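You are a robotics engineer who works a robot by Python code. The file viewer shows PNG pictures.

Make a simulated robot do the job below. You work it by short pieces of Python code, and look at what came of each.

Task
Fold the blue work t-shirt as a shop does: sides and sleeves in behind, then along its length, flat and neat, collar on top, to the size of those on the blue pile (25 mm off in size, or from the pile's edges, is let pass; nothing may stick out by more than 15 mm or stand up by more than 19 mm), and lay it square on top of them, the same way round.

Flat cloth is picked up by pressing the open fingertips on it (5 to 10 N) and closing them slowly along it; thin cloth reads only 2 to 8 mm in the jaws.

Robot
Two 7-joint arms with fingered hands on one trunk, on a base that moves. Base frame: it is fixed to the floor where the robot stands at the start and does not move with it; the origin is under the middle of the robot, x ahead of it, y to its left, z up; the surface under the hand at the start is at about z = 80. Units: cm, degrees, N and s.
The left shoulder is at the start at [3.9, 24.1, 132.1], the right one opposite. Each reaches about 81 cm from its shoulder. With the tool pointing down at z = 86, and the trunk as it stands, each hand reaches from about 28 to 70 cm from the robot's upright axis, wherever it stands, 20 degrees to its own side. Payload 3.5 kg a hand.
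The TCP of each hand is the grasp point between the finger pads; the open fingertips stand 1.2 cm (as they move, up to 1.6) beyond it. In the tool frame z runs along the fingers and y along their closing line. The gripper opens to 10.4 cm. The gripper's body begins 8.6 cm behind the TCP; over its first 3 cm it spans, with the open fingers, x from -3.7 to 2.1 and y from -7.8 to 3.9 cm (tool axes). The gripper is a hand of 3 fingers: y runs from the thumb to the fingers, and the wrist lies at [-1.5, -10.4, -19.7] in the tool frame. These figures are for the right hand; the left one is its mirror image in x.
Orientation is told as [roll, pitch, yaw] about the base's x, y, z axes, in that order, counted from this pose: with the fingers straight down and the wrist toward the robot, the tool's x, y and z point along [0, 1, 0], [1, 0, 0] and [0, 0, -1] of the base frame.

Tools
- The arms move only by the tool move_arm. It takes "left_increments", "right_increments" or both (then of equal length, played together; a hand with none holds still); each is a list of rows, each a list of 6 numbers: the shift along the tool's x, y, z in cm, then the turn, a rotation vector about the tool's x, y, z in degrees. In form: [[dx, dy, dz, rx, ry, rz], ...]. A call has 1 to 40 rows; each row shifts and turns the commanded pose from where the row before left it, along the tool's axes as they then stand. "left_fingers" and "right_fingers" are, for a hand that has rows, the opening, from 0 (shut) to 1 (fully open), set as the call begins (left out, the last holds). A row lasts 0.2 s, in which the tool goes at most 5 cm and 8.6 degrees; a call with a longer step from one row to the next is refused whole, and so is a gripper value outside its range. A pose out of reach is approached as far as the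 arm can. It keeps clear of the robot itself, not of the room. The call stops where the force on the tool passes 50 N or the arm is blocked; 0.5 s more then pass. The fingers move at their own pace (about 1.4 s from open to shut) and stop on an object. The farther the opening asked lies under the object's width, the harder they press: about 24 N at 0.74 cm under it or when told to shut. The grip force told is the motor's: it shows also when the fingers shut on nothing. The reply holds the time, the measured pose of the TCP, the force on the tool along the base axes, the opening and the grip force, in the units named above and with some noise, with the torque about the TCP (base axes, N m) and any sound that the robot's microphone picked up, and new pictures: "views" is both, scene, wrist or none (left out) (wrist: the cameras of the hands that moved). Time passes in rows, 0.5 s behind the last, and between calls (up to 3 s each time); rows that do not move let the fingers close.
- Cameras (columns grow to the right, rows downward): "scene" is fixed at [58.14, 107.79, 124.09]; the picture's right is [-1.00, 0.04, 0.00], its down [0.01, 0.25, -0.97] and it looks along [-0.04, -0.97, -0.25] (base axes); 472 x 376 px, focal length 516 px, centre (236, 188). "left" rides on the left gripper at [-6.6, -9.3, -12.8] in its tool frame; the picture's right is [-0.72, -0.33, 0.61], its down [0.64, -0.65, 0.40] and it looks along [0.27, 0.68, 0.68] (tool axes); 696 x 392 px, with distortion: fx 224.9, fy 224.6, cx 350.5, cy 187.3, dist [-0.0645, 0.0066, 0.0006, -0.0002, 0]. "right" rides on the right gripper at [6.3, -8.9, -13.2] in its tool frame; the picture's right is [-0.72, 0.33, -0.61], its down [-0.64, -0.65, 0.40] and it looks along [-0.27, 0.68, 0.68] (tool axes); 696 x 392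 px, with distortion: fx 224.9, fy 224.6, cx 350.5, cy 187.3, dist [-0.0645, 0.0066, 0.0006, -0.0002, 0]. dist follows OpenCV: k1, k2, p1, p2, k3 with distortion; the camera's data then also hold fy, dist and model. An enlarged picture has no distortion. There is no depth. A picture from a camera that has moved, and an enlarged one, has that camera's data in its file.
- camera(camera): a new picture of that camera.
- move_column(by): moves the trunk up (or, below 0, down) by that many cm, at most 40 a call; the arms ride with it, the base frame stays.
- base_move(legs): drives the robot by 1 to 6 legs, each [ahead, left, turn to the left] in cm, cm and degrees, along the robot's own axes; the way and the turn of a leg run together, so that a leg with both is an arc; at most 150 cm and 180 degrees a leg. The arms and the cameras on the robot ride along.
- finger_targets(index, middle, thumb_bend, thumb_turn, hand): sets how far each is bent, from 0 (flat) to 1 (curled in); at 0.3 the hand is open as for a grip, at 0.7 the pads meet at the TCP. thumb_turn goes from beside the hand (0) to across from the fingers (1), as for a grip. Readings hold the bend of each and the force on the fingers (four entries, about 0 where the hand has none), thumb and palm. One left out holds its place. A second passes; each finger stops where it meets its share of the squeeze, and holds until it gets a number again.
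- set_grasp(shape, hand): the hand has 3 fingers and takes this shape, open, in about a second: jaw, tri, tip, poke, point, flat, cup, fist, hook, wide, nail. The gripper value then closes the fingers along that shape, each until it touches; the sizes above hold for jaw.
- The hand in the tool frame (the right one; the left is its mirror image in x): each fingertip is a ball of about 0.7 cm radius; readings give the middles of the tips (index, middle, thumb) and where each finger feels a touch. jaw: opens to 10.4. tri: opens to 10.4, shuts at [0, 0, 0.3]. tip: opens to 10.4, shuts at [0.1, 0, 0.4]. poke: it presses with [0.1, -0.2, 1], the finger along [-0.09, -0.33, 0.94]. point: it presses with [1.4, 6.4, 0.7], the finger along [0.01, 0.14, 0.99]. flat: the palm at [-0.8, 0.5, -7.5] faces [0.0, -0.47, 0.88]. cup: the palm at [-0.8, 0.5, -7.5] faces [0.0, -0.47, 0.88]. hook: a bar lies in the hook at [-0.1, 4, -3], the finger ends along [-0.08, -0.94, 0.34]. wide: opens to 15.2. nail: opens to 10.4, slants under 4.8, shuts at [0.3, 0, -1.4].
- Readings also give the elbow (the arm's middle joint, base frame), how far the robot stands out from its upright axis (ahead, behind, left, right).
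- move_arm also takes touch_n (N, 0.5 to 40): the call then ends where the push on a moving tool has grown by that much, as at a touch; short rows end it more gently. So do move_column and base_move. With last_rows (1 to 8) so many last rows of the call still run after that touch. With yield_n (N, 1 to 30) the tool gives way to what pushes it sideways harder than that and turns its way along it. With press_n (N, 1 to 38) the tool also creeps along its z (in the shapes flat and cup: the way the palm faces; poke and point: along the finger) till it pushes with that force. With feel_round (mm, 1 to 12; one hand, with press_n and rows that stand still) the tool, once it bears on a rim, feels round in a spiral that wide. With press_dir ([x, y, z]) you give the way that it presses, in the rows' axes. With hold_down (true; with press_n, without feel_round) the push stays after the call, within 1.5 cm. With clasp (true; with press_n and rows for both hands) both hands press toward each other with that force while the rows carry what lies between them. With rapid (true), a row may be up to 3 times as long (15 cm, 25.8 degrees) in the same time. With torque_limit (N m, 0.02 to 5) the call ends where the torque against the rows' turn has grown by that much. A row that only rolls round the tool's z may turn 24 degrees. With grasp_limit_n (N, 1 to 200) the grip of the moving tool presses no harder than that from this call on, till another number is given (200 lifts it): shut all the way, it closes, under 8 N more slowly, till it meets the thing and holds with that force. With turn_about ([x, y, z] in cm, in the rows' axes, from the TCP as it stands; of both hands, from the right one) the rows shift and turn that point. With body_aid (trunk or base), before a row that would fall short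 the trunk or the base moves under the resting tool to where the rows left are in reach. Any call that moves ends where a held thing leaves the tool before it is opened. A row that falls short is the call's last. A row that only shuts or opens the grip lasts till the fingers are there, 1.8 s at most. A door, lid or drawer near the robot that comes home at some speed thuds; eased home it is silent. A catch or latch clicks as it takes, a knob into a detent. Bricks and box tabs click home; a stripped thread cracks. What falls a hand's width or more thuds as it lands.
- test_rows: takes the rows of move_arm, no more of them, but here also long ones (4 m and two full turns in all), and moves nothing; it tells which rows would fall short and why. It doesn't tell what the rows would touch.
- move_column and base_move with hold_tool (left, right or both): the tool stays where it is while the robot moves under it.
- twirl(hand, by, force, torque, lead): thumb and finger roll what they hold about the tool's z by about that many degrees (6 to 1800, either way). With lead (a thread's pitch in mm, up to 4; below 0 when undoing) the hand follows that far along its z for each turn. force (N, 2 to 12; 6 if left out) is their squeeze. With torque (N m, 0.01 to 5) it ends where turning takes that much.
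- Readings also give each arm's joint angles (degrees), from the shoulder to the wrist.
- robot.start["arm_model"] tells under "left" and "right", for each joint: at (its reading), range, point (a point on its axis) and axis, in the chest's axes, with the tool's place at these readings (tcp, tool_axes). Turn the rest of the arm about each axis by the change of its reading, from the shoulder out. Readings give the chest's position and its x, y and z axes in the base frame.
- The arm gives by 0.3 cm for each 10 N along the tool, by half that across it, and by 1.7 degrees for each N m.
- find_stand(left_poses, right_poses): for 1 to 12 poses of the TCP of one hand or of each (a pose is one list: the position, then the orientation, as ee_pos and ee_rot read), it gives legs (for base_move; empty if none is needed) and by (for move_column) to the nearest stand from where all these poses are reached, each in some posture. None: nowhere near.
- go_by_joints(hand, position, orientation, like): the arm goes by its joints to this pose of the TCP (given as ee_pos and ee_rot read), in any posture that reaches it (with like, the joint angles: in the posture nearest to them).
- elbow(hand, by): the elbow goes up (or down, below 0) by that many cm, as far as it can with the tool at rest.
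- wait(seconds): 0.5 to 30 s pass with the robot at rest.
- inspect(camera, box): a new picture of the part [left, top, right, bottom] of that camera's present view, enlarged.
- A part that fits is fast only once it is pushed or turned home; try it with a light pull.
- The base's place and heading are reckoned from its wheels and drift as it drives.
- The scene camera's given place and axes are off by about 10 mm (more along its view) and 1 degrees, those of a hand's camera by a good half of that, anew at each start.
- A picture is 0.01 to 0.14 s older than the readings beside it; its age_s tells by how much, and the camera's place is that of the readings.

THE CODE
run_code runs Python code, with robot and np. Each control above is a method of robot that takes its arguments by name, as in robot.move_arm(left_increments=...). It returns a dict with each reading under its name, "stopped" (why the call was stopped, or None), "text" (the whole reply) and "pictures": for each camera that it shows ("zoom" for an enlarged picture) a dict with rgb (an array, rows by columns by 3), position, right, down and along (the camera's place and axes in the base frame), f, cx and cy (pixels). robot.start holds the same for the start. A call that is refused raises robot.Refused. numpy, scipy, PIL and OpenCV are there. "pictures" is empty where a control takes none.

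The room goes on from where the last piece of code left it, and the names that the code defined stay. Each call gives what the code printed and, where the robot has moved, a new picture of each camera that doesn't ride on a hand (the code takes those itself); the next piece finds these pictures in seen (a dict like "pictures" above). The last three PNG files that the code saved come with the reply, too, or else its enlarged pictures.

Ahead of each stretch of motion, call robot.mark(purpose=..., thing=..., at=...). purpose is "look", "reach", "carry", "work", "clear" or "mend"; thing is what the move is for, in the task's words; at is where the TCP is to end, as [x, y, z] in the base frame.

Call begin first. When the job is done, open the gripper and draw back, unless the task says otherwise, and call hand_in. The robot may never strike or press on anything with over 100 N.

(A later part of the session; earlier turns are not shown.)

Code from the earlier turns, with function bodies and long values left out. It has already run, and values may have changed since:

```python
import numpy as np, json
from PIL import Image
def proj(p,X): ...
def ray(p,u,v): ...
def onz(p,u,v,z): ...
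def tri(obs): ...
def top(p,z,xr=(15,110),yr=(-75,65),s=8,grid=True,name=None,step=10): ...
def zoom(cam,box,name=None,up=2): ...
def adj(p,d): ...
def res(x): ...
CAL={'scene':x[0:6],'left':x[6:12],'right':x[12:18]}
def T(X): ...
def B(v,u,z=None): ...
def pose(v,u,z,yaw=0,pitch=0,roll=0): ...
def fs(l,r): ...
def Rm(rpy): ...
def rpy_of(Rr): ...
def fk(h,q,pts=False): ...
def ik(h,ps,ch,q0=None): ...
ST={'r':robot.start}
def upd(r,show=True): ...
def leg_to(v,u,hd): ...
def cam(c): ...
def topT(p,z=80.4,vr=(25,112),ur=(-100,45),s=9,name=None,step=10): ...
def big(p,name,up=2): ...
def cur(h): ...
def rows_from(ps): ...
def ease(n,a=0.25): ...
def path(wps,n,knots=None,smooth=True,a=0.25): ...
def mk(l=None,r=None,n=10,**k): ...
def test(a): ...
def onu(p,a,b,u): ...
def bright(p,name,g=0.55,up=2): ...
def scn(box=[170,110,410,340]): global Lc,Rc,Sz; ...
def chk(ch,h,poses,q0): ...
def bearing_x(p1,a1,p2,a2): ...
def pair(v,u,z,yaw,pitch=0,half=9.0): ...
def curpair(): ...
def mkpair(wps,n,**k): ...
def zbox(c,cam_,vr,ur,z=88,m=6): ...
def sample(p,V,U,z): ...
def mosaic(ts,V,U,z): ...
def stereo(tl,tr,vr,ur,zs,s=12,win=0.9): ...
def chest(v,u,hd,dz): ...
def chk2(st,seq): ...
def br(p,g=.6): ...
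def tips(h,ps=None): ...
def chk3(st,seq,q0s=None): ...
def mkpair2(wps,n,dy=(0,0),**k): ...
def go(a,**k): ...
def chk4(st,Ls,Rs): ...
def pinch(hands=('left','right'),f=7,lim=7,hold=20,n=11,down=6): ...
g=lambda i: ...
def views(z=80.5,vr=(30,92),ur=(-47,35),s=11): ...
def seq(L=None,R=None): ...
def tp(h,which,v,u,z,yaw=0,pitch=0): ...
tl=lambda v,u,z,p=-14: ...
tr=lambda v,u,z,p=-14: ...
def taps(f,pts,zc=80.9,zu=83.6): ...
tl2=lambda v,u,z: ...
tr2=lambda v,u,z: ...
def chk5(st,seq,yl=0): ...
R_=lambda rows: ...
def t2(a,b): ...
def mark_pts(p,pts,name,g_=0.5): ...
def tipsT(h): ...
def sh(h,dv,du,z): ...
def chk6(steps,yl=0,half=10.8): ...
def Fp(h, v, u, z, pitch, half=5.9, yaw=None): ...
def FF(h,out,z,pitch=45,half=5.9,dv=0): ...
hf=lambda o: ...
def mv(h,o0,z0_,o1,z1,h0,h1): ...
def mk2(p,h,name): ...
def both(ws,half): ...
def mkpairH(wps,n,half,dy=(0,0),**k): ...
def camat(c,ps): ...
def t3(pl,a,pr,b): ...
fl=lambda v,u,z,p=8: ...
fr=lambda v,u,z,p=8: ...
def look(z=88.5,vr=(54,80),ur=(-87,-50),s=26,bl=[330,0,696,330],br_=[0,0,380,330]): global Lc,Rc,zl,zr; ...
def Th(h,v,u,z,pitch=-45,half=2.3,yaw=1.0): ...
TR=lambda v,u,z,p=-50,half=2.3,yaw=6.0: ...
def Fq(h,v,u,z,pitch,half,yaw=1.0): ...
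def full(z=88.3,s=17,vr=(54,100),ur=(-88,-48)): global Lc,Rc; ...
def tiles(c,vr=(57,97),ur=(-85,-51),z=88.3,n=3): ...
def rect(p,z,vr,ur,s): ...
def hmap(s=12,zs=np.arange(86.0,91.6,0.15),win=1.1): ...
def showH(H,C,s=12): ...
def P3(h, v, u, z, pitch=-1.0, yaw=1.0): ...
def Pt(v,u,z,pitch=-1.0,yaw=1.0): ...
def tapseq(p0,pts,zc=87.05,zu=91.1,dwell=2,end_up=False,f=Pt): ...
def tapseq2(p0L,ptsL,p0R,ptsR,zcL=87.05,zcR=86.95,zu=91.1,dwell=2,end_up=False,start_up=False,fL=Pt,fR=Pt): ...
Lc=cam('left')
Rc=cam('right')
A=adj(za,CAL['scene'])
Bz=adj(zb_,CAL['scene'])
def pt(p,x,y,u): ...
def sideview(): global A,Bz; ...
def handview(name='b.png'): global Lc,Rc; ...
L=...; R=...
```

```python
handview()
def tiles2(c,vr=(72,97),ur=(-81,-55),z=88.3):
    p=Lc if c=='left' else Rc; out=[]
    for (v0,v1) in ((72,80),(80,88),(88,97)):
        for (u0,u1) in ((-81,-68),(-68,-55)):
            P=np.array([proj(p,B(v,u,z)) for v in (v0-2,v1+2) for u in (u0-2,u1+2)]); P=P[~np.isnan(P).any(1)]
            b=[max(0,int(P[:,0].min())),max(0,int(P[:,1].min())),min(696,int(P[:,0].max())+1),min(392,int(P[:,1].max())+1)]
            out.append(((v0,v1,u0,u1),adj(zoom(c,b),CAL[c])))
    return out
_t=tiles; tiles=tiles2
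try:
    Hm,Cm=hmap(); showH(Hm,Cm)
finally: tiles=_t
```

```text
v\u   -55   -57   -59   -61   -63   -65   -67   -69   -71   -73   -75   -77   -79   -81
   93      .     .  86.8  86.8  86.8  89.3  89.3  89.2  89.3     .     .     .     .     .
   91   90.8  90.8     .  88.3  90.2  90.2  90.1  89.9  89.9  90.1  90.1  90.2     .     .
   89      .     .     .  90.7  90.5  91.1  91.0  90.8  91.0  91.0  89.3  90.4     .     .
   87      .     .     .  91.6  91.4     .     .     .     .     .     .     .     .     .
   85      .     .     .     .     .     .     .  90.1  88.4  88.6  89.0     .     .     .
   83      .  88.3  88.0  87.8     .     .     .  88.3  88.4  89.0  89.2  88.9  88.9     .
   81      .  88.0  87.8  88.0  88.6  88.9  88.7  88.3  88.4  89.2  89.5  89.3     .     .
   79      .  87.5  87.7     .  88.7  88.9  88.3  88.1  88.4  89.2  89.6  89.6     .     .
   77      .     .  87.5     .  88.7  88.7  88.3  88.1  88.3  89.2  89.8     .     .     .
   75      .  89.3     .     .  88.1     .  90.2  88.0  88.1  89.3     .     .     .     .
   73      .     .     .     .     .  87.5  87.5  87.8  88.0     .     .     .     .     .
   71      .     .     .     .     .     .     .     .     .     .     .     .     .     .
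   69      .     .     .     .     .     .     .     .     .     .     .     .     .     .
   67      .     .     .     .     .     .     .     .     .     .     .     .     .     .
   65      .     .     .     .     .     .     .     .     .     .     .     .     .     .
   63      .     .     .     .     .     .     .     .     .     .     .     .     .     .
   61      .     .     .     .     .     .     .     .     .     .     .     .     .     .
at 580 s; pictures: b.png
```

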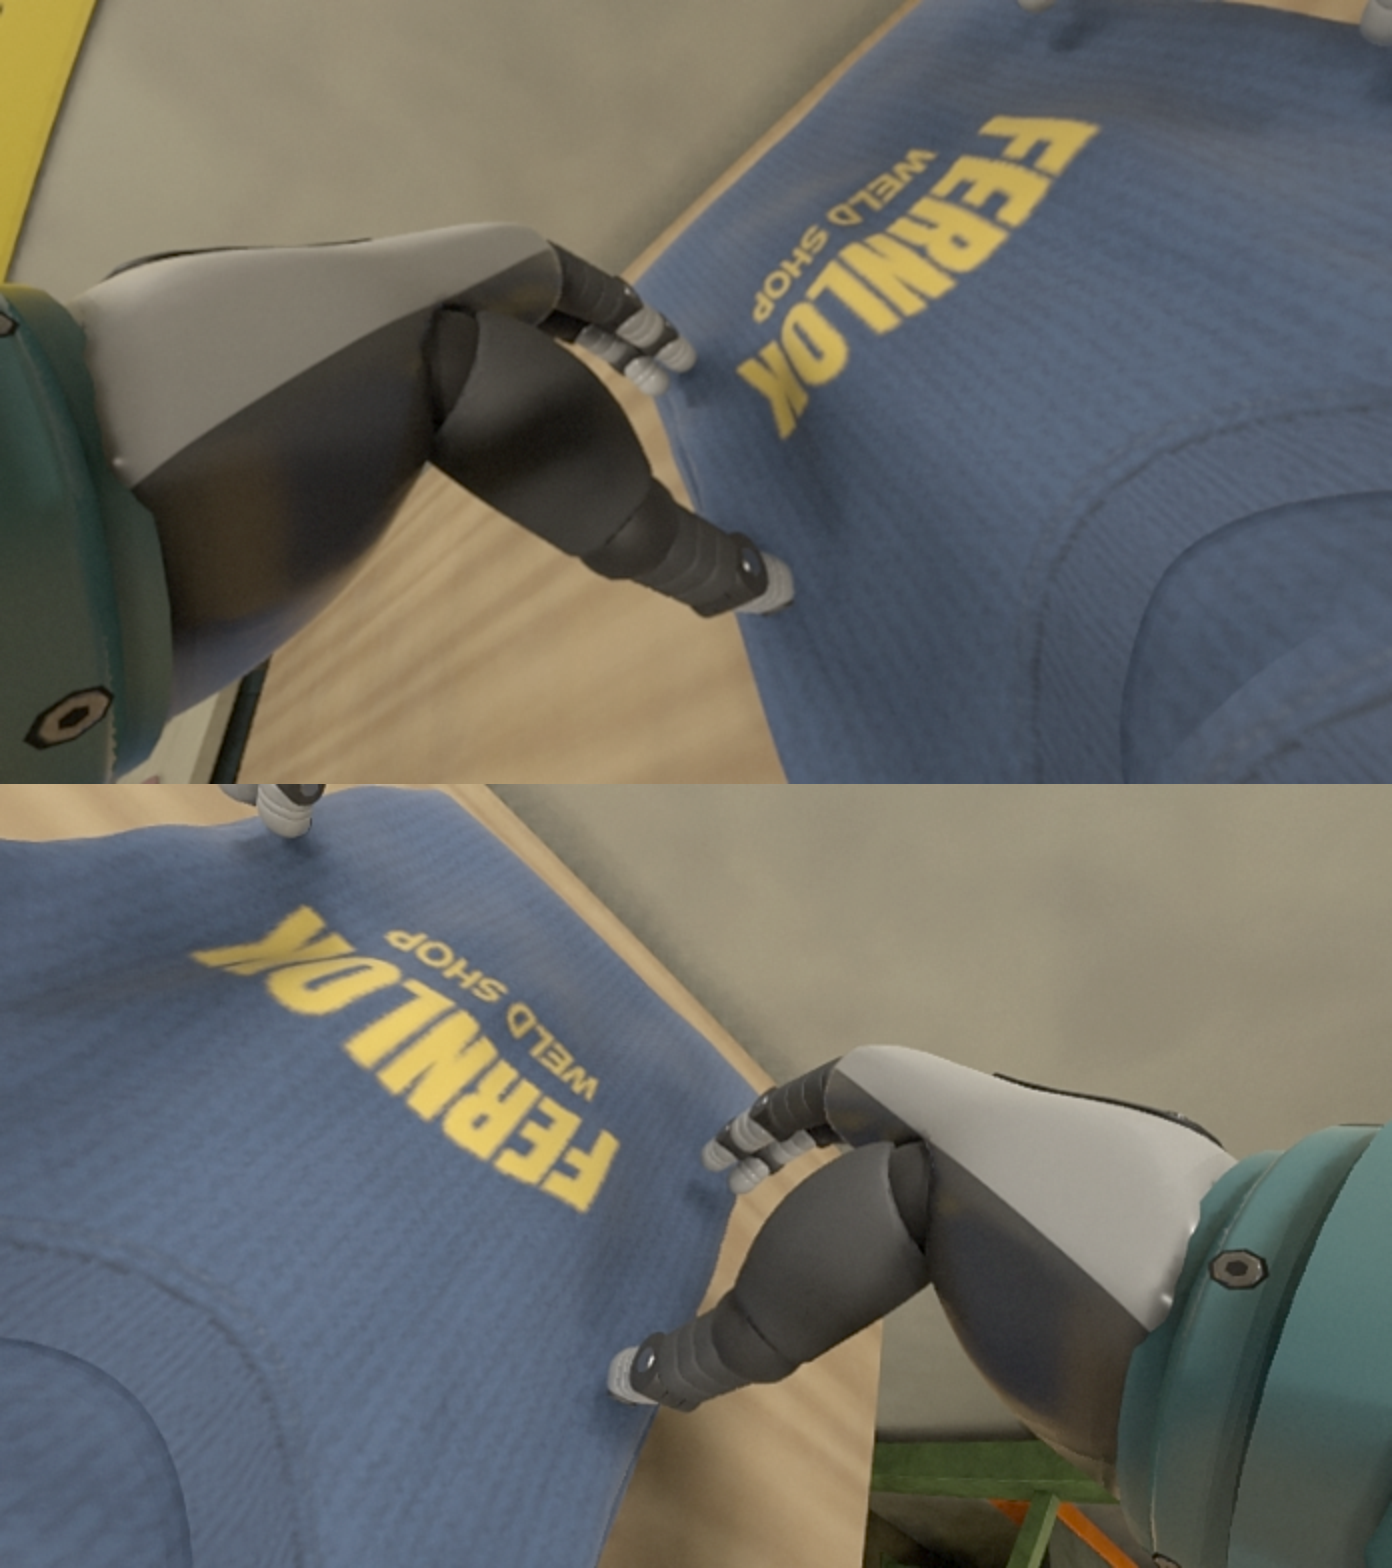

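```python
robot.mark(purpose='work',thing='blue work t-shirt',at=B(78.5,-80.4,88).tolist())
R=[Pt(78.6,u,z) for u,z in ((-77.2,91.3),(-75.4,91.4),(-73.3,91.2),(-71.8,90.5),(-71.2,89.4),(-71.2,88.3),(-71.5,87.6),(-72.1,87.45),(-72.9,87.45),(-73.8,87.45),(-74.7,87.45),(-75.6,87.45),(-76.5,87.45),(-77.4,87.45),(-78.3,87.45),(-79.1,87.45),(-79.8,87.45),(-80.2,87.45),(-80.3,87.5),(-80.4,88.6),(-80.4,90.0),(-80.4,91.0),(-80.4,91.3))]
L=[Pt(76.3,u,91.3) for u in (-56.6,-55.6,-54.4,-53.7,-53.4)]; L+= [L[-1]]*(len(R)-len(L))
test(seq(L,R))
r=go(seq(L,R),right_fingers=0.5)
sideview(); handview()
_t=tiles; tiles=tiles2
try:
    Hm,Cm=hmap(); showH(Hm,Cm)
finally: tiles=_t
```

```text
every row is in reach
left fingertips at the last pose, as now bent (base frame): [[91.5, -33.6, 91.3], [91.0, -31.9, 91.3], [81.8, -35.4, 91.3]]
right fingertips at the last pose, as now bent (base frame): [[99.7, -58.1, 91.3], [100.2, -59.7, 91.3], [90.3, -61.1, 91.3]]
t 584.9 stopped None base [33.95, -59.01, 15.2] [ 19.3 -65.3] chest z 120.67
left [ 76.28 -53.45  91.66] rpy [ 0.1 -1.   0.8] F [-0.5, 0.1, 0.6] w 8.51 gf 0.1 ff [0.0, 0.0, 0.1, 0.0, 0.0, 0.0] q [78.6, 29.7, -82.4, 96.9, 38.4, -75.3, 70.0]
right [ 78.6  -80.43  91.64] rpy [ 0.  -0.9  1. ] F [0.2, -0.9, -0.9] w 5.22 gf 0.1 ff [0.0, 0.0, 0.0, 0.1, 0.1, 0.1] q [59.3, 30.5, -53.6, 96.2, 29.4, -81.1, 49.5]
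   v\u   -55   -57   -59   -61   -63   -65   -67   -69   -71   -73   -75   -77   -79   -81
   93      .     .     .     .     .     .     .     .     .     .     .     .     .     .
   91      .     .     .     .     .     .     .     .     .     .     .     .     .     .
   89      .     .     .     .     .     .     .     .     .     .     .     .     .     .
   87      .     .     .     .     .     .     .     .     .     .     .     .     .     .
   85      .     .     .  90.8  91.0  88.6  88.4     .     .     .     .     .     .     .
   83   86.9     .     .     .     .  89.0  89.8  87.8     .     .     .     .     .     .
   81   86.8  86.9  87.1  88.6  88.6  90.4  88.3     .     .     .     .     .     .     .
   79      .     .  87.1  88.6  88.7     .  88.4     .  89.5  89.2  87.4     .     .     .
   77      .     .     .     .     .     .  89.0  89.2  89.3  89.0  88.6     .     .     .
   75      .     .     .     .     .     .  89.2  89.2  89.2     .     .     .     .     .
   73      .     .     .     .     .     .     .     .     .     .     .     .     .     .
   71      .     .     .     .     .     .     .     .     .     .     .     .     .     .
   69      .     .     .     .     .     .     .     .     .     .     .     .     .     .
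   67      .     .     .     .     .     .     .     .     .     .     .     .     .     .
   65      .     .     .     .     .     .     .     .     .     .     .     .     .     .
   63      .     .     .     .     .     .     .     .     .     .     .     .     .     .
   61      .     .     .     .     .     .     .     .     .     .     .     .     .     .
at 585 s; pictures: scene, a.png, b.png
```

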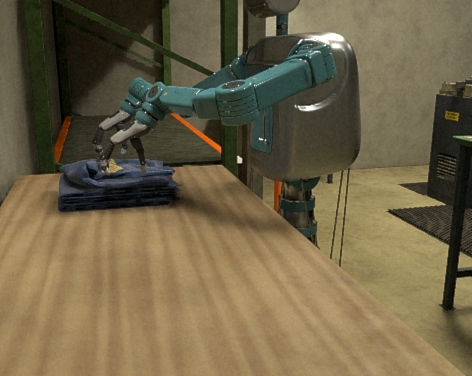

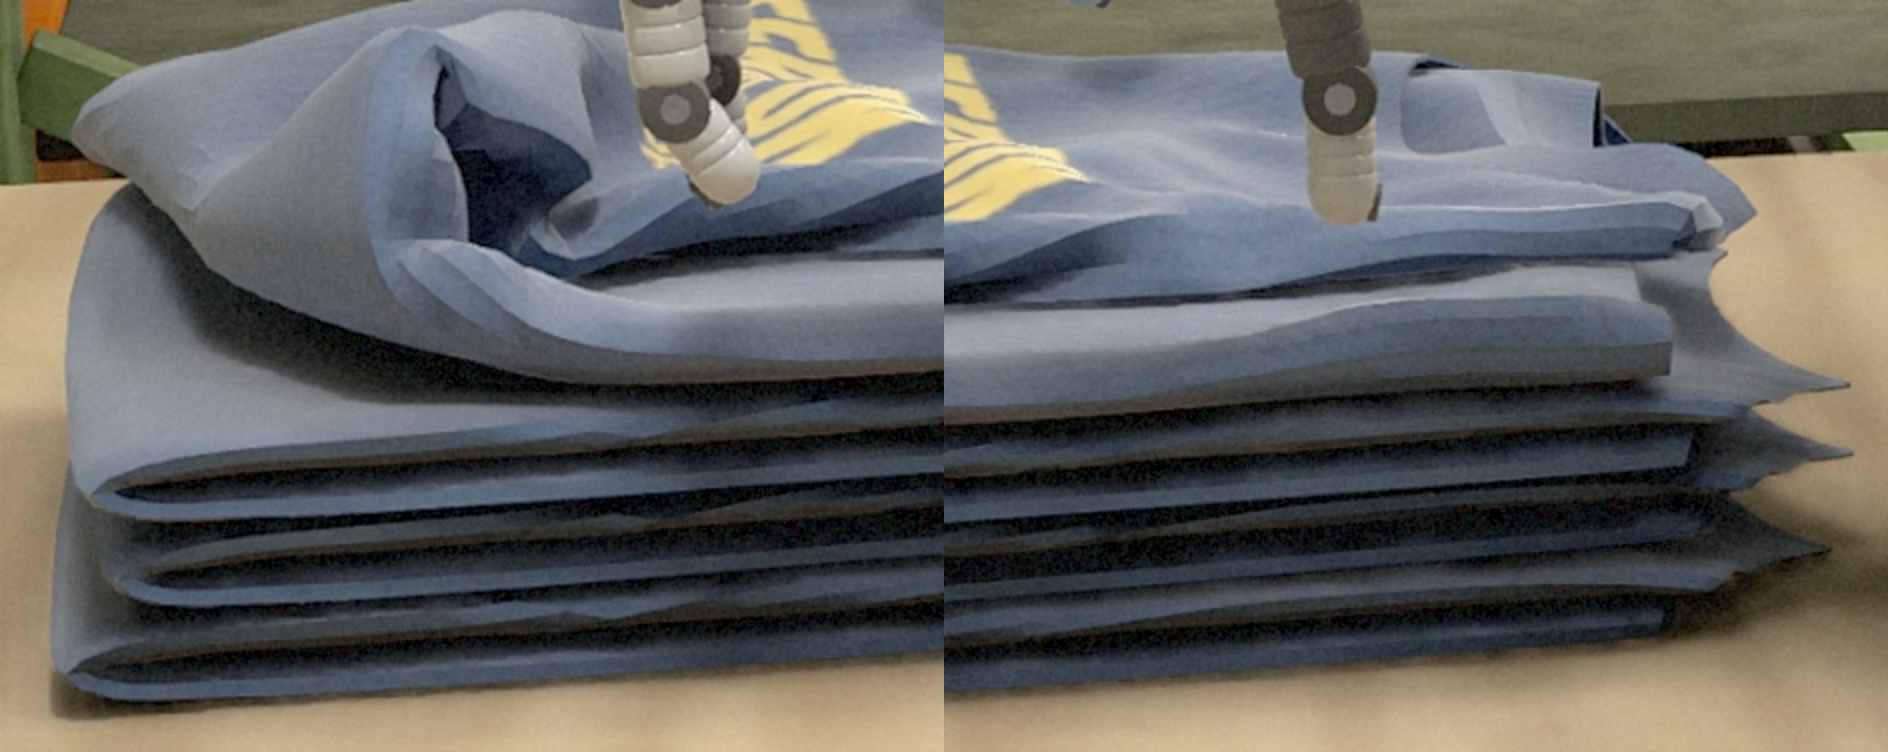

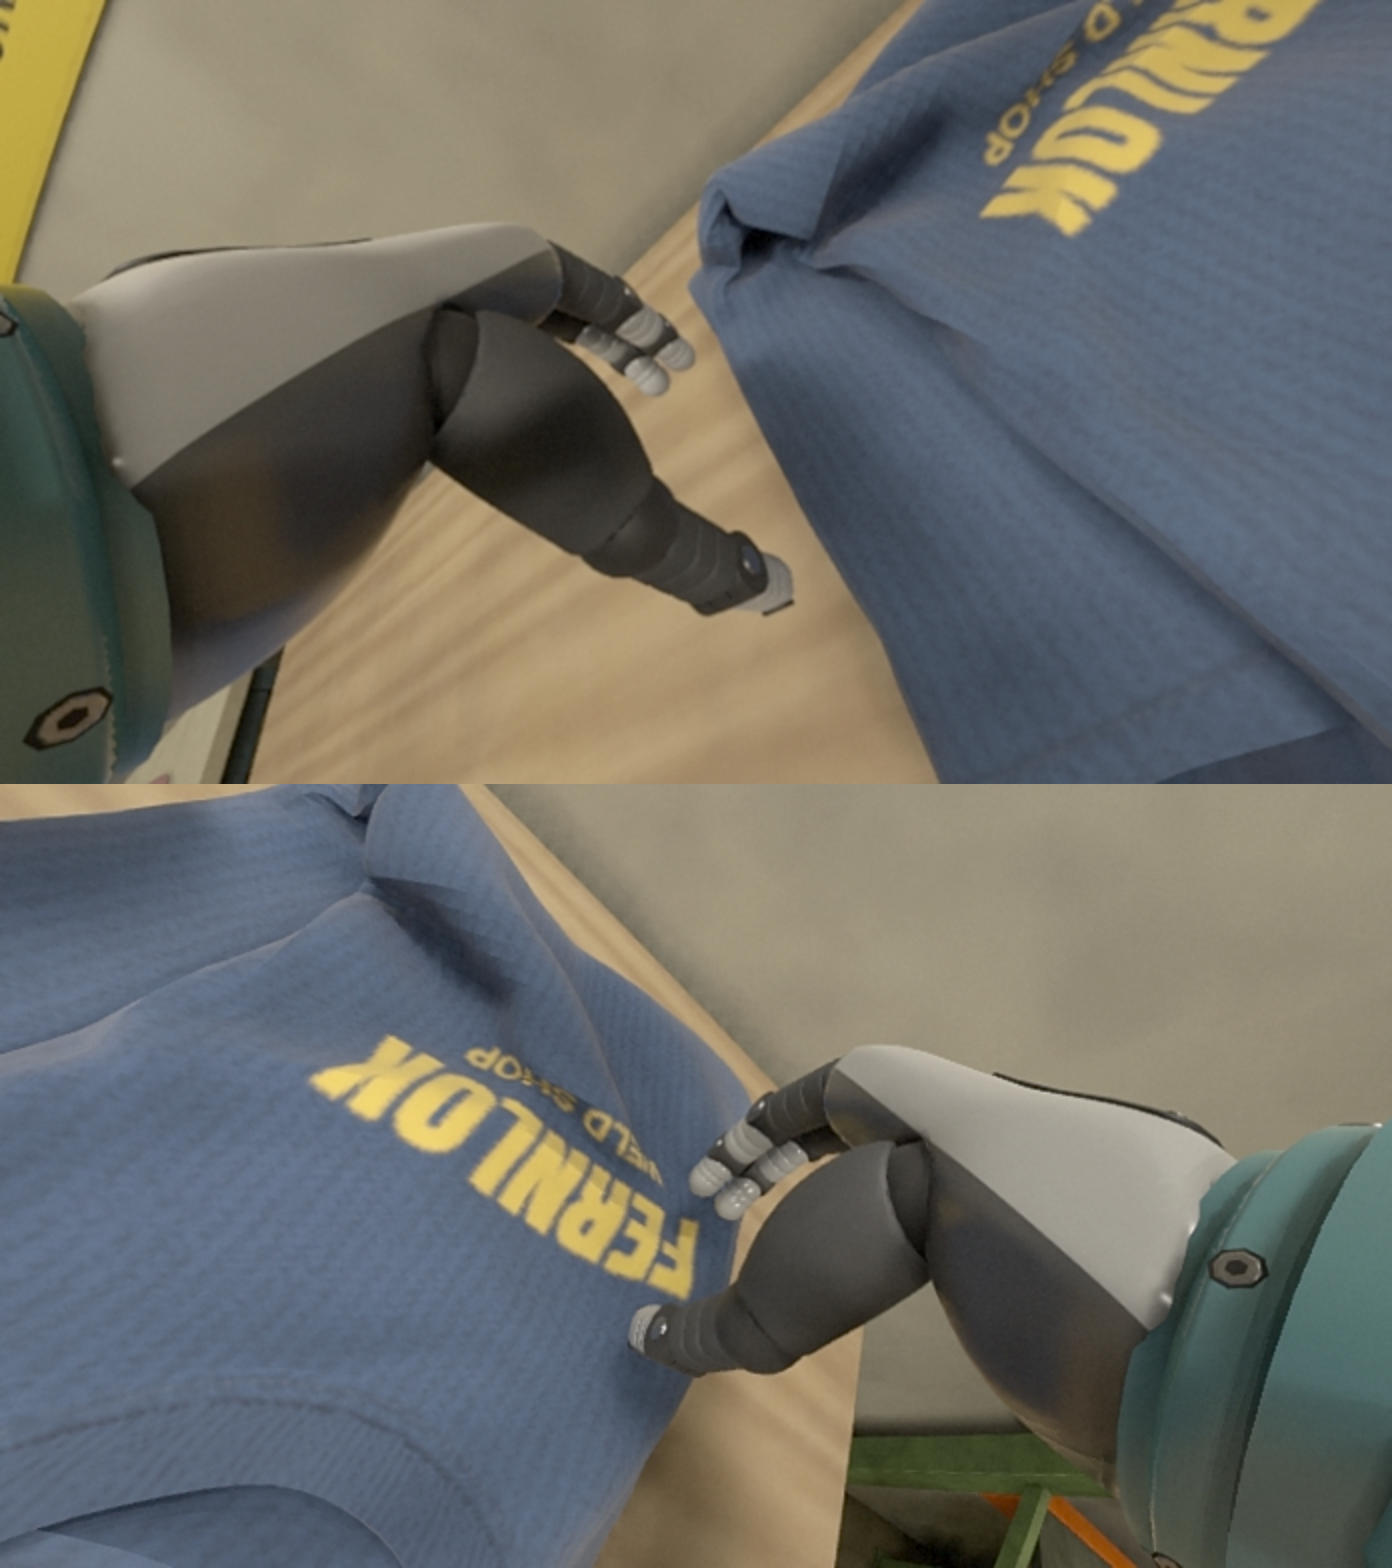

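```python
Lc=cam('left');Rc=cam('right')
full(z=88.0,s=15,vr=(56,100),ur=(-94,-48))
z=robot.inspect(camera='scene',box=[48,125,198,225])['pictures']['zoom']
bright(z,'b.png',0.7)
```

```text
at 585 s; pictures: a.png, b.png
```

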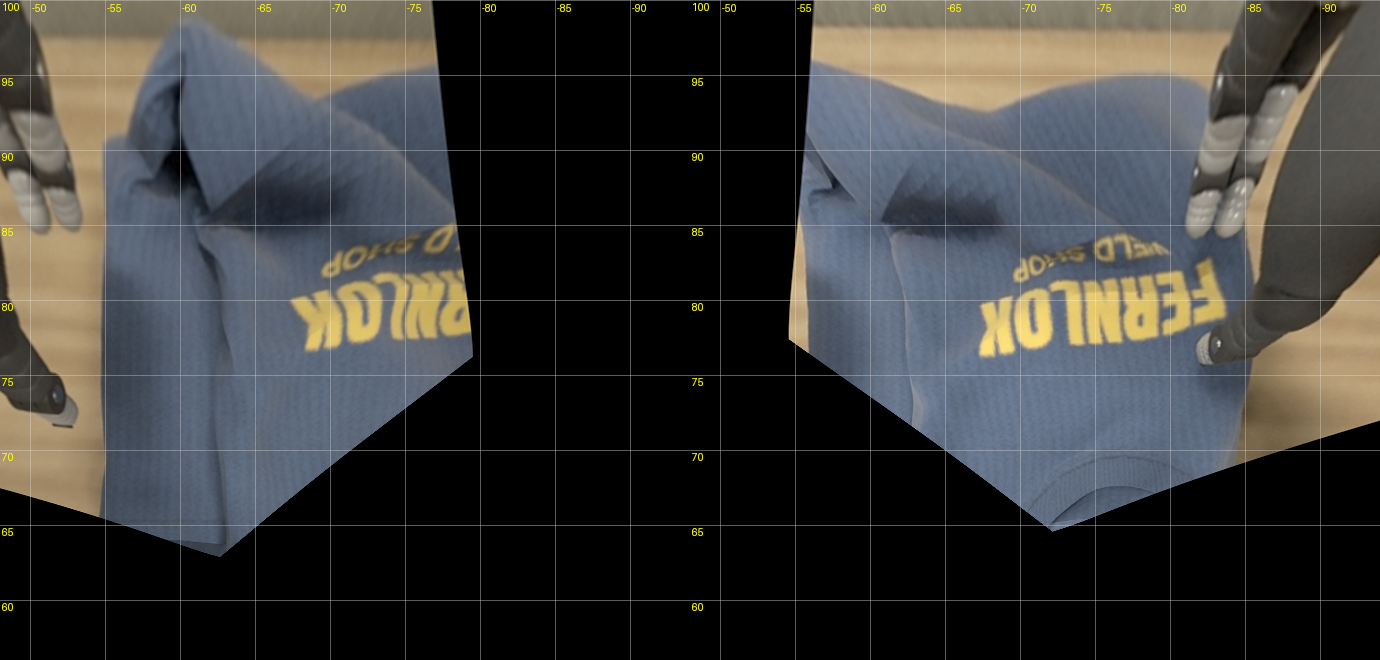

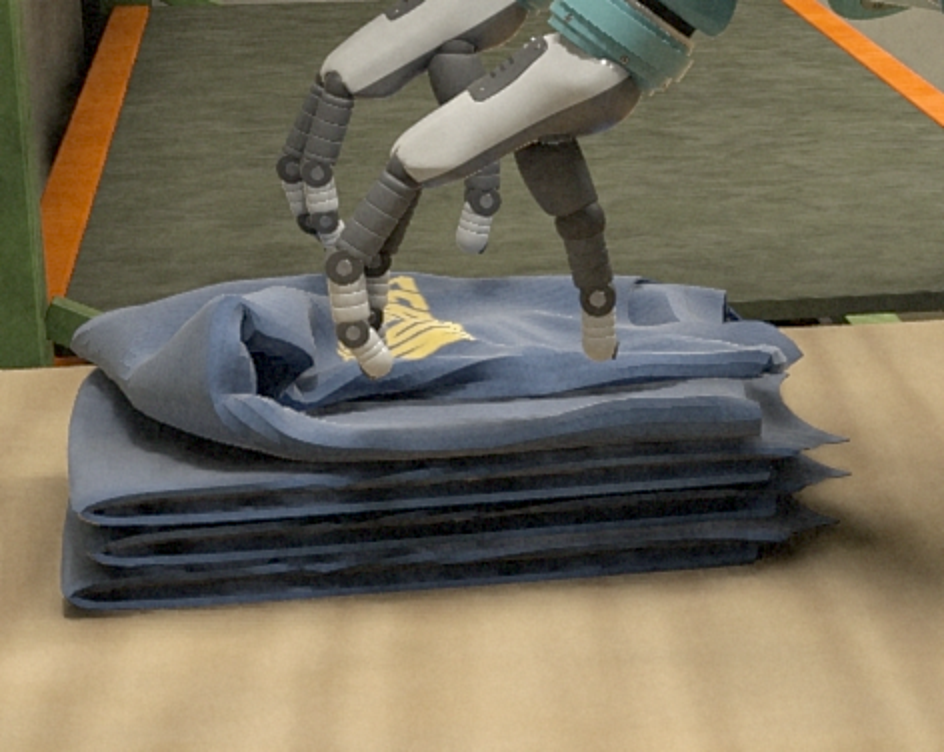

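```python
robot.mark(purpose='mend',thing='blue work t-shirt',at=B(76,-56.5,87.8).tolist())
YL,YR=-9,8
L=[Pt(76.2,u,z,-1,y) for u,z,y in ((-54.2,91.7,0),(-56,92.1,-2),(-58.5,92.3,-4),(-61,92.3,-6),(-63.2,92,-8),(-64.6,91.3,-9),(-65.1,90.3,-9),(-65.2,89.2,-9),(-65.2,88.3,-9),(-65.2,87.7,-9),(-65.2,87.45,-9),(-65.2,87.45,-9),(-65.2,87.45,-9))]
R=[Pt(78.6,u,z,-1,y) for u,z,y in ((-80.4,91.3,2),(-80.4,91.3,3.5),(-80.4,91.3,5),(-80.4,91.3,6.5),(-80.3,91.2,8),(-80.3,90.9,8),(-80.3,90.2,8),(-80.3,89.2,8),(-80.3,88.3,8),(-80.3,87.7,8),(-80.3,87.45,8),(-80.3,87.45,8),(-80.3,87.45,8))]
test(seq(L,R))
r=go(seq(L,R),left_fingers=0.7)
if r:
    for h in ('left','right'): print(h,tips(h).tolist())
    z=robot.inspect(camera='scene',box=[48,125,198,225])['pictures']['zoom']; bright(z,'a.png',0.7); handview()
```

```text
every row is in reach
left fingertips at the last pose, as now bent (base frame): [[94.2, -45.9, 87.5], [94.0, -44.2, 87.5], [84.3, -46.0, 87.4]]
right fingertips at the last pose, as now bent (base frame): [[98.0, -58.0, 87.4], [98.6, -59.6, 87.4], [91.9, -61.0, 87.4]]
t 587.9 stopped None base [33.95, -59.01, 15.2] [ 19.3 -65.3] chest z 120.6
left [ 76.14 -65.16  87.91] rpy [ 0.2 -1.  -9. ] F [0.1, 0.3, 4.3] w 7.47 gf 0.0 ff [0.1, 0.1, 0.0, 0.0, 0.0, 0.1] q [76.2, 11.9, -85.5, 82.7, 35.0, -69.9, 66.8]
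right [ 78.57 -80.27  87.88] rpy [-0.2 -0.9  7.7] F [0.2, -1.1, 2.1] w 5.22 gf 0.1 ff [0.0, 0.0, 0.0, 0.1, 0.0, 0.0] q [56.1, 31.2, -54.6, 93.2, 30.3, -72.3, 42.9]
left [[80.3, -66.5, 87.6], [80.8, -64.8, 87.6], [71.9, -64.5, 87.6]]
right [[81.8, -79.2, 87.5], [82.0, -81.0, 87.7], [75.2, -80.7, 87.7]]
at 588 s; pictures: scene, a.png, b.png
```

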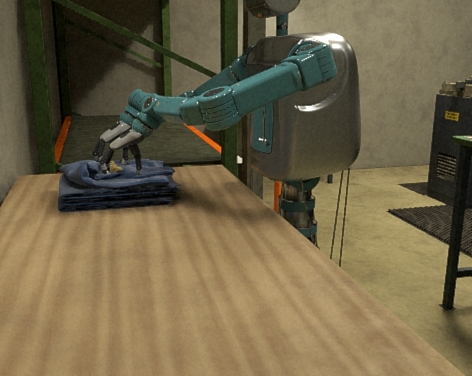

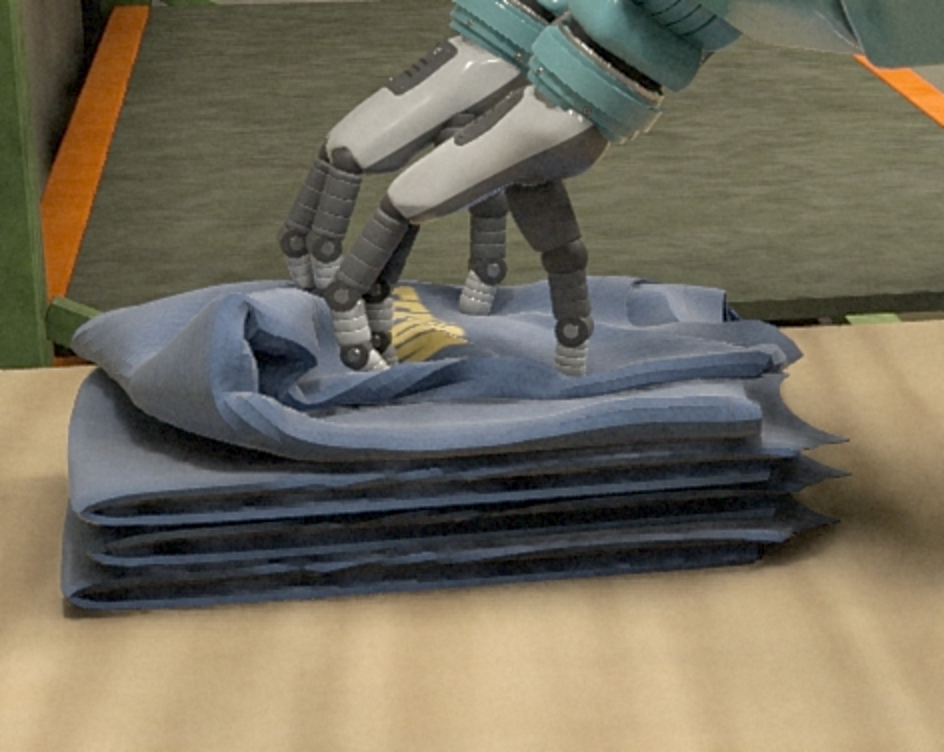

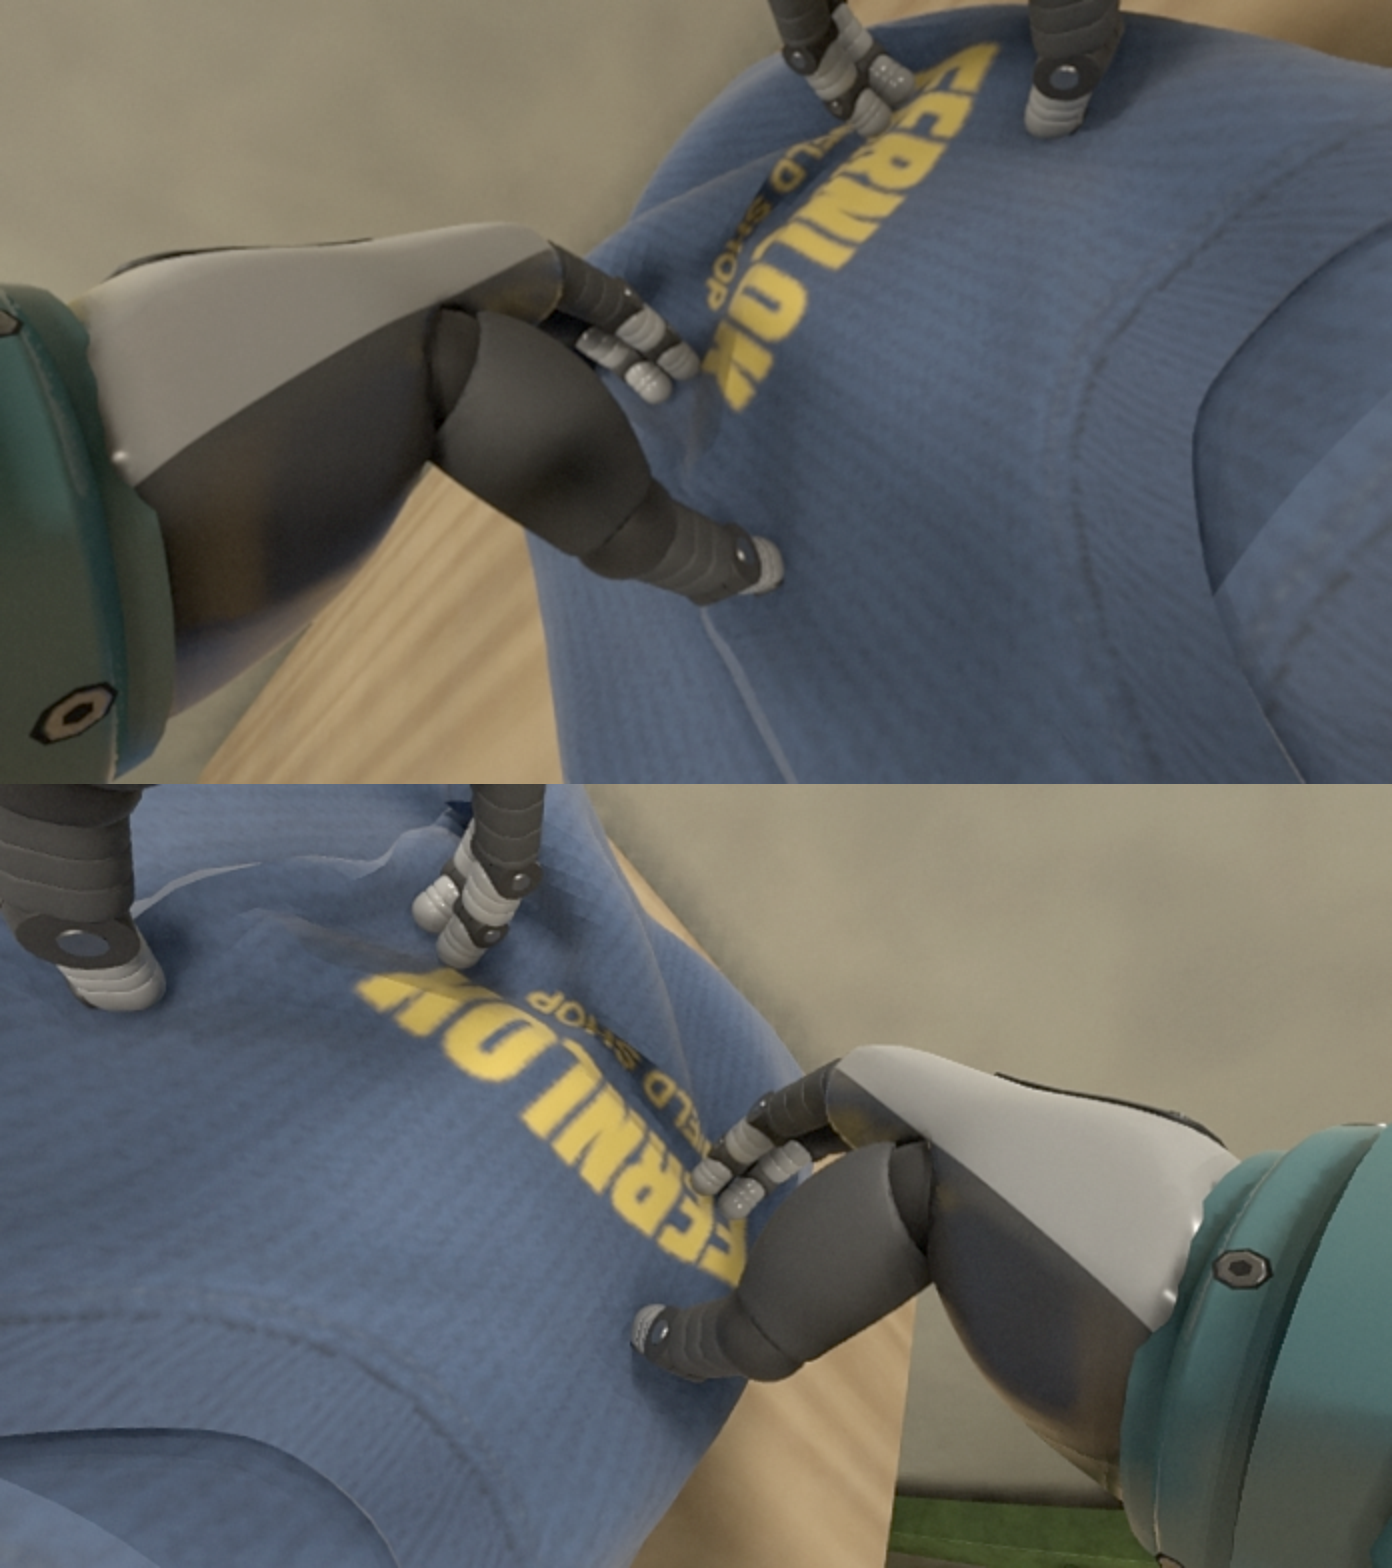

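```python
def drag(du,dv=0,n=7,zl=87.45,zr=87.45):
    global cL,cR
    s=ease(n,0.3)
    L=[Pt(cL[0]+dv*k,cL[1]+du*k,zl,-1,YL) for k in s]; R=[Pt(cR[0]+dv*k,cR[1]+du*k,zr,-1,YR) for k in s]
    r=go(seq(L,R))
    if r: cL=(cL[0]+dv,cL[1]+du); cR=(cR[0]+dv,cR[1]+du)
    return r
cL=(76.2,-65.2); cR=(78.6,-80.3)
r=drag(4.3)
z=robot.inspect(camera='scene',box=[48,125,198,225])['pictures']['zoom']; bright(z,'a.png',0.7); handview()
```

```text
t 590.0 stopped None base [33.95, -59.01, 15.2] [ 19.3 -65.3] chest z 120.65
left [ 76.23 -61.15  87.82] rpy [-0.4 -1.3 -9.2] F [0.5, -1.1, 4.1] w 7.44 gf 9.0 ff [0.0, 0.0, 0.0, 0.1, 0.0, 0.0] q [76.1, 19.4, -85.6, 87.9, 35.9, -67.4, 65.7]
right [ 78.56 -76.23  87.77] rpy [ 0. -1.  8.] F [0.5, -3.0, 2.2] w 5.22 gf 0.0 ff [0.0, 0.0, 0.0, 0.0, 0.0, 0.1] q [57.7, 25.7, -57.3, 90.7, 27.7, -73.8, 45.9]
at 591 s; pictures: scene, a.png, b.png
```

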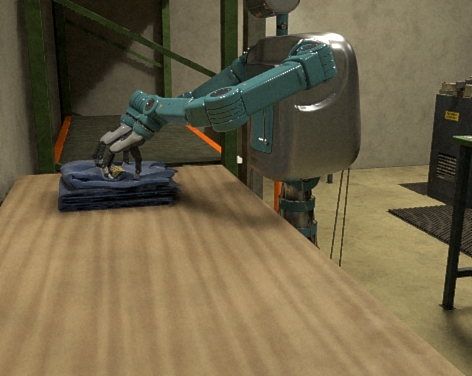

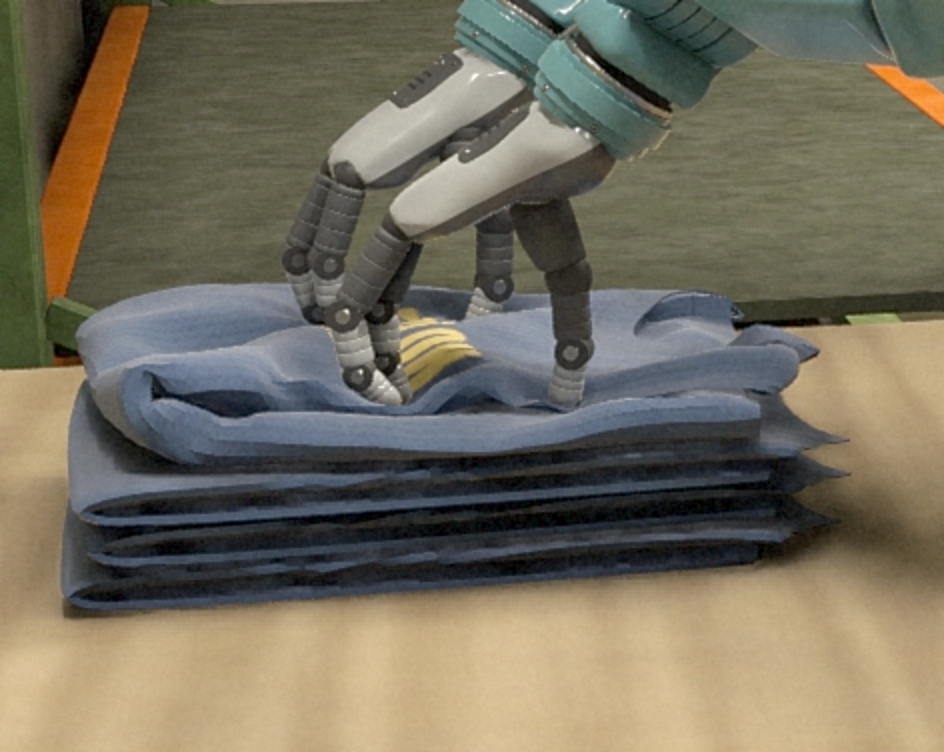

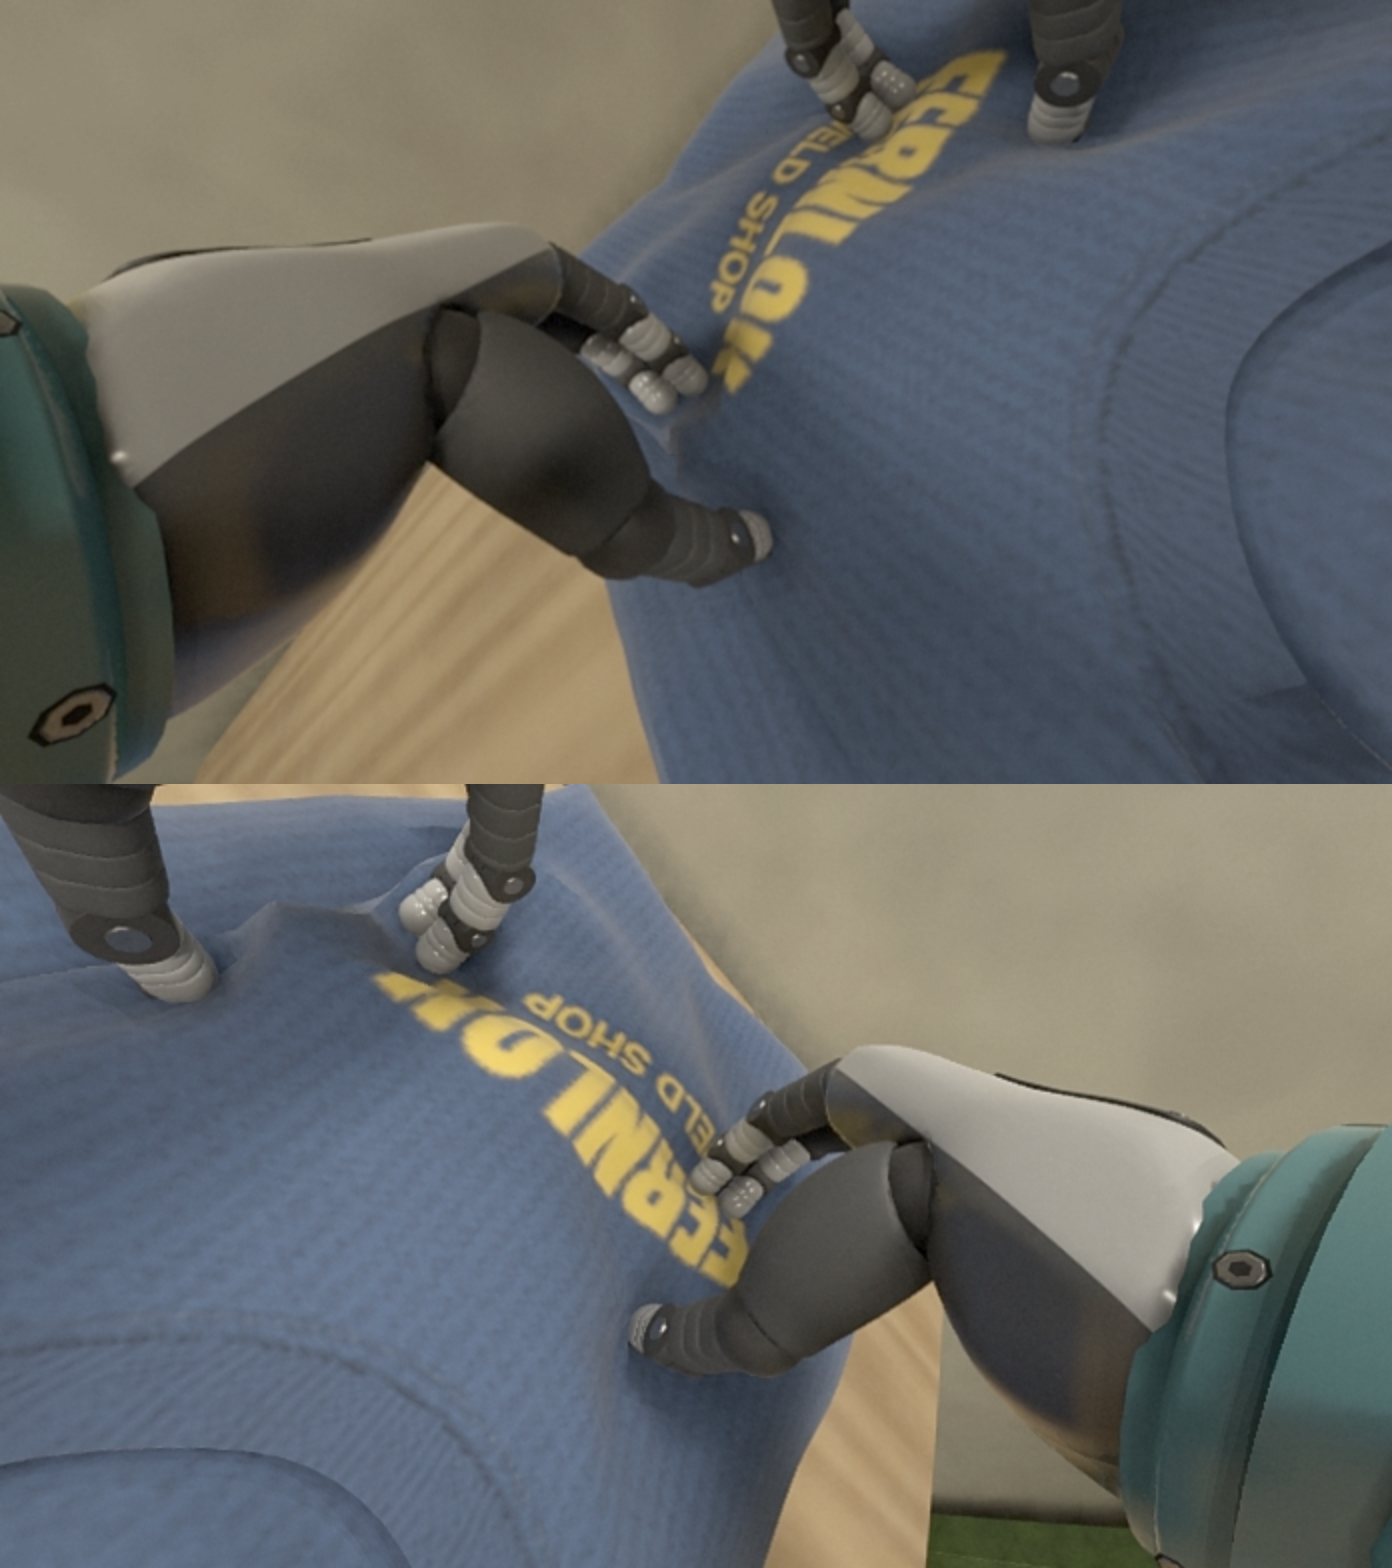

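```python
for h in ('left','right'): print(h,tips(h).tolist(),ST['r'][h+'_bend'],ST['r'][h+'_fingertips'])
full(z=88.0,s=15,vr=(56,100),ur=(-94,-48))
```

```text
left [[80.1, -62.4, 87.4], [80.7, -60.7, 87.4], [72.0, -60.5, 87.3]] [0.44, 0.42, 0.41, 0.99] [[-0.58, 4.05, 0.47], [1.12, 4.37, 0.47], [-0.02, -4.29, 0.43]]
right [[81.8, -75.2, 87.4], [82.0, -77.0, 87.6], [75.2, -76.6, 87.5]] [0.5, 0.51, 0.5, 1.0] [[0.61, 3.33, 0.39], [-1.23, 3.27, 0.27], [0.06, -3.41, 0.17]]
at 591 s; pictures: a.png
```

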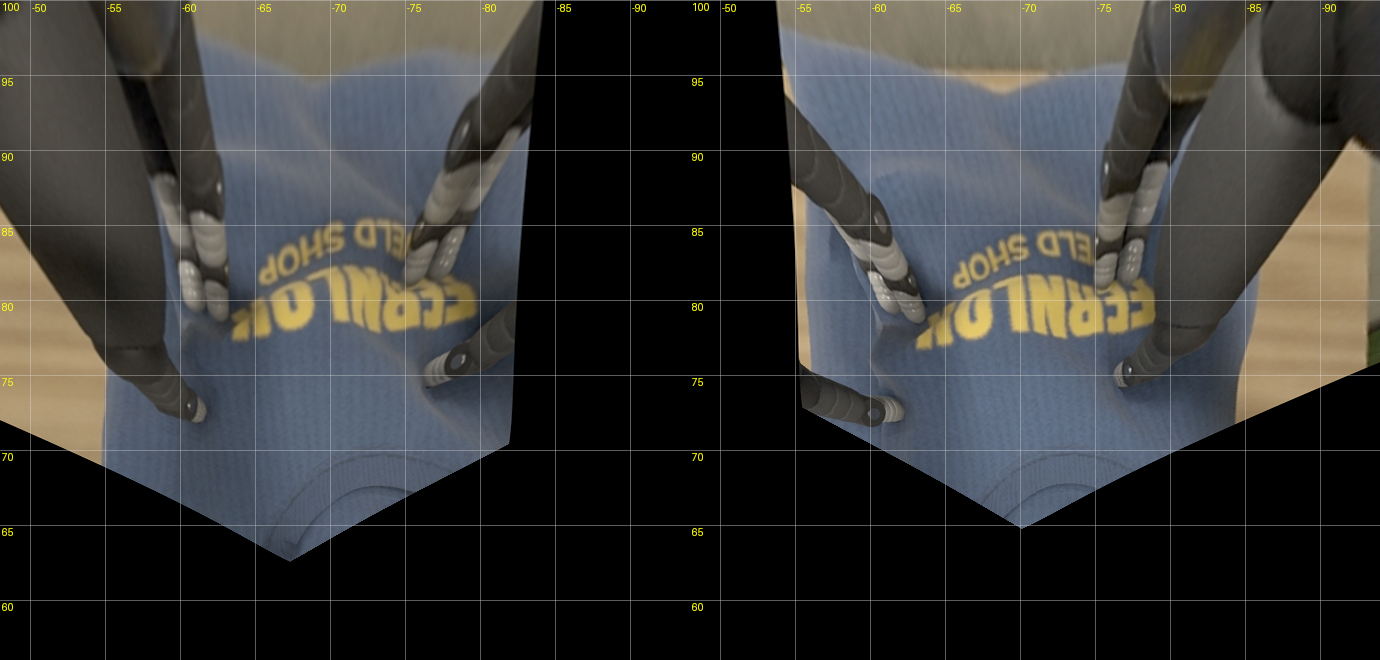

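```python
s=ease(8,0.3)
L=[Pt(cL[0]+0.2*k,cL[1]+4.4*k,87.45,-1,YL-2*k) for k in s]; R=[Pt(cR[0],cR[1]+4.2*k,87.45,-1,YR-2*k) for k in s]
r=go(seq(L,R),left_fingers=0.74)
cL=(cL[0]+0.2,cL[1]+4.4); cR=(cR[0],cR[1]+4.2); YL-=2; YR-=2
for h in ('left','right'): print(h,tips(h).tolist())
full(z=88.0,s=15,vr=(56,100),ur=(-94,-48))
z=robot.inspect(camera='scene',box=[48,125,198,225])['pictures']['zoom']; bright(z,'b.png',0.7)
```

```text
t 593.3 stopped None base [33.95, -59.01, 15.2] [ 19.3 -65.3] chest z 120.65
left [ 76.42 -56.38  87.74] rpy [  0.  -1. -11.] F [0.4, -2.3, 3.8] w 6.36 gf 0.9 ff [0.0, 0.0, 0.1, 0.0, 0.1, 0.0] q [75.6, 27.1, -84.7, 91.6, 38.1, -64.0, 60.5]
right [ 78.61 -71.7   87.8 ] rpy [-0.2 -1.   6. ] F [0.7, -3.1, 2.7] w 5.22 gf 0.1 ff [0.1, 0.0, 0.1, 0.0, 0.0, 0.0] q [59.0, 18.0, -58.8, 86.6, 23.0, -77.0, 50.0]
left [[80.0, -57.8, 87.4], [80.5, -56.0, 87.3], [72.7, -55.7, 87.4]]
right [[81.9, -70.7, 87.5], [82.0, -72.5, 87.5], [75.3, -72.0, 87.5]]
at 595 s; pictures: scene, a.png, b.png
```

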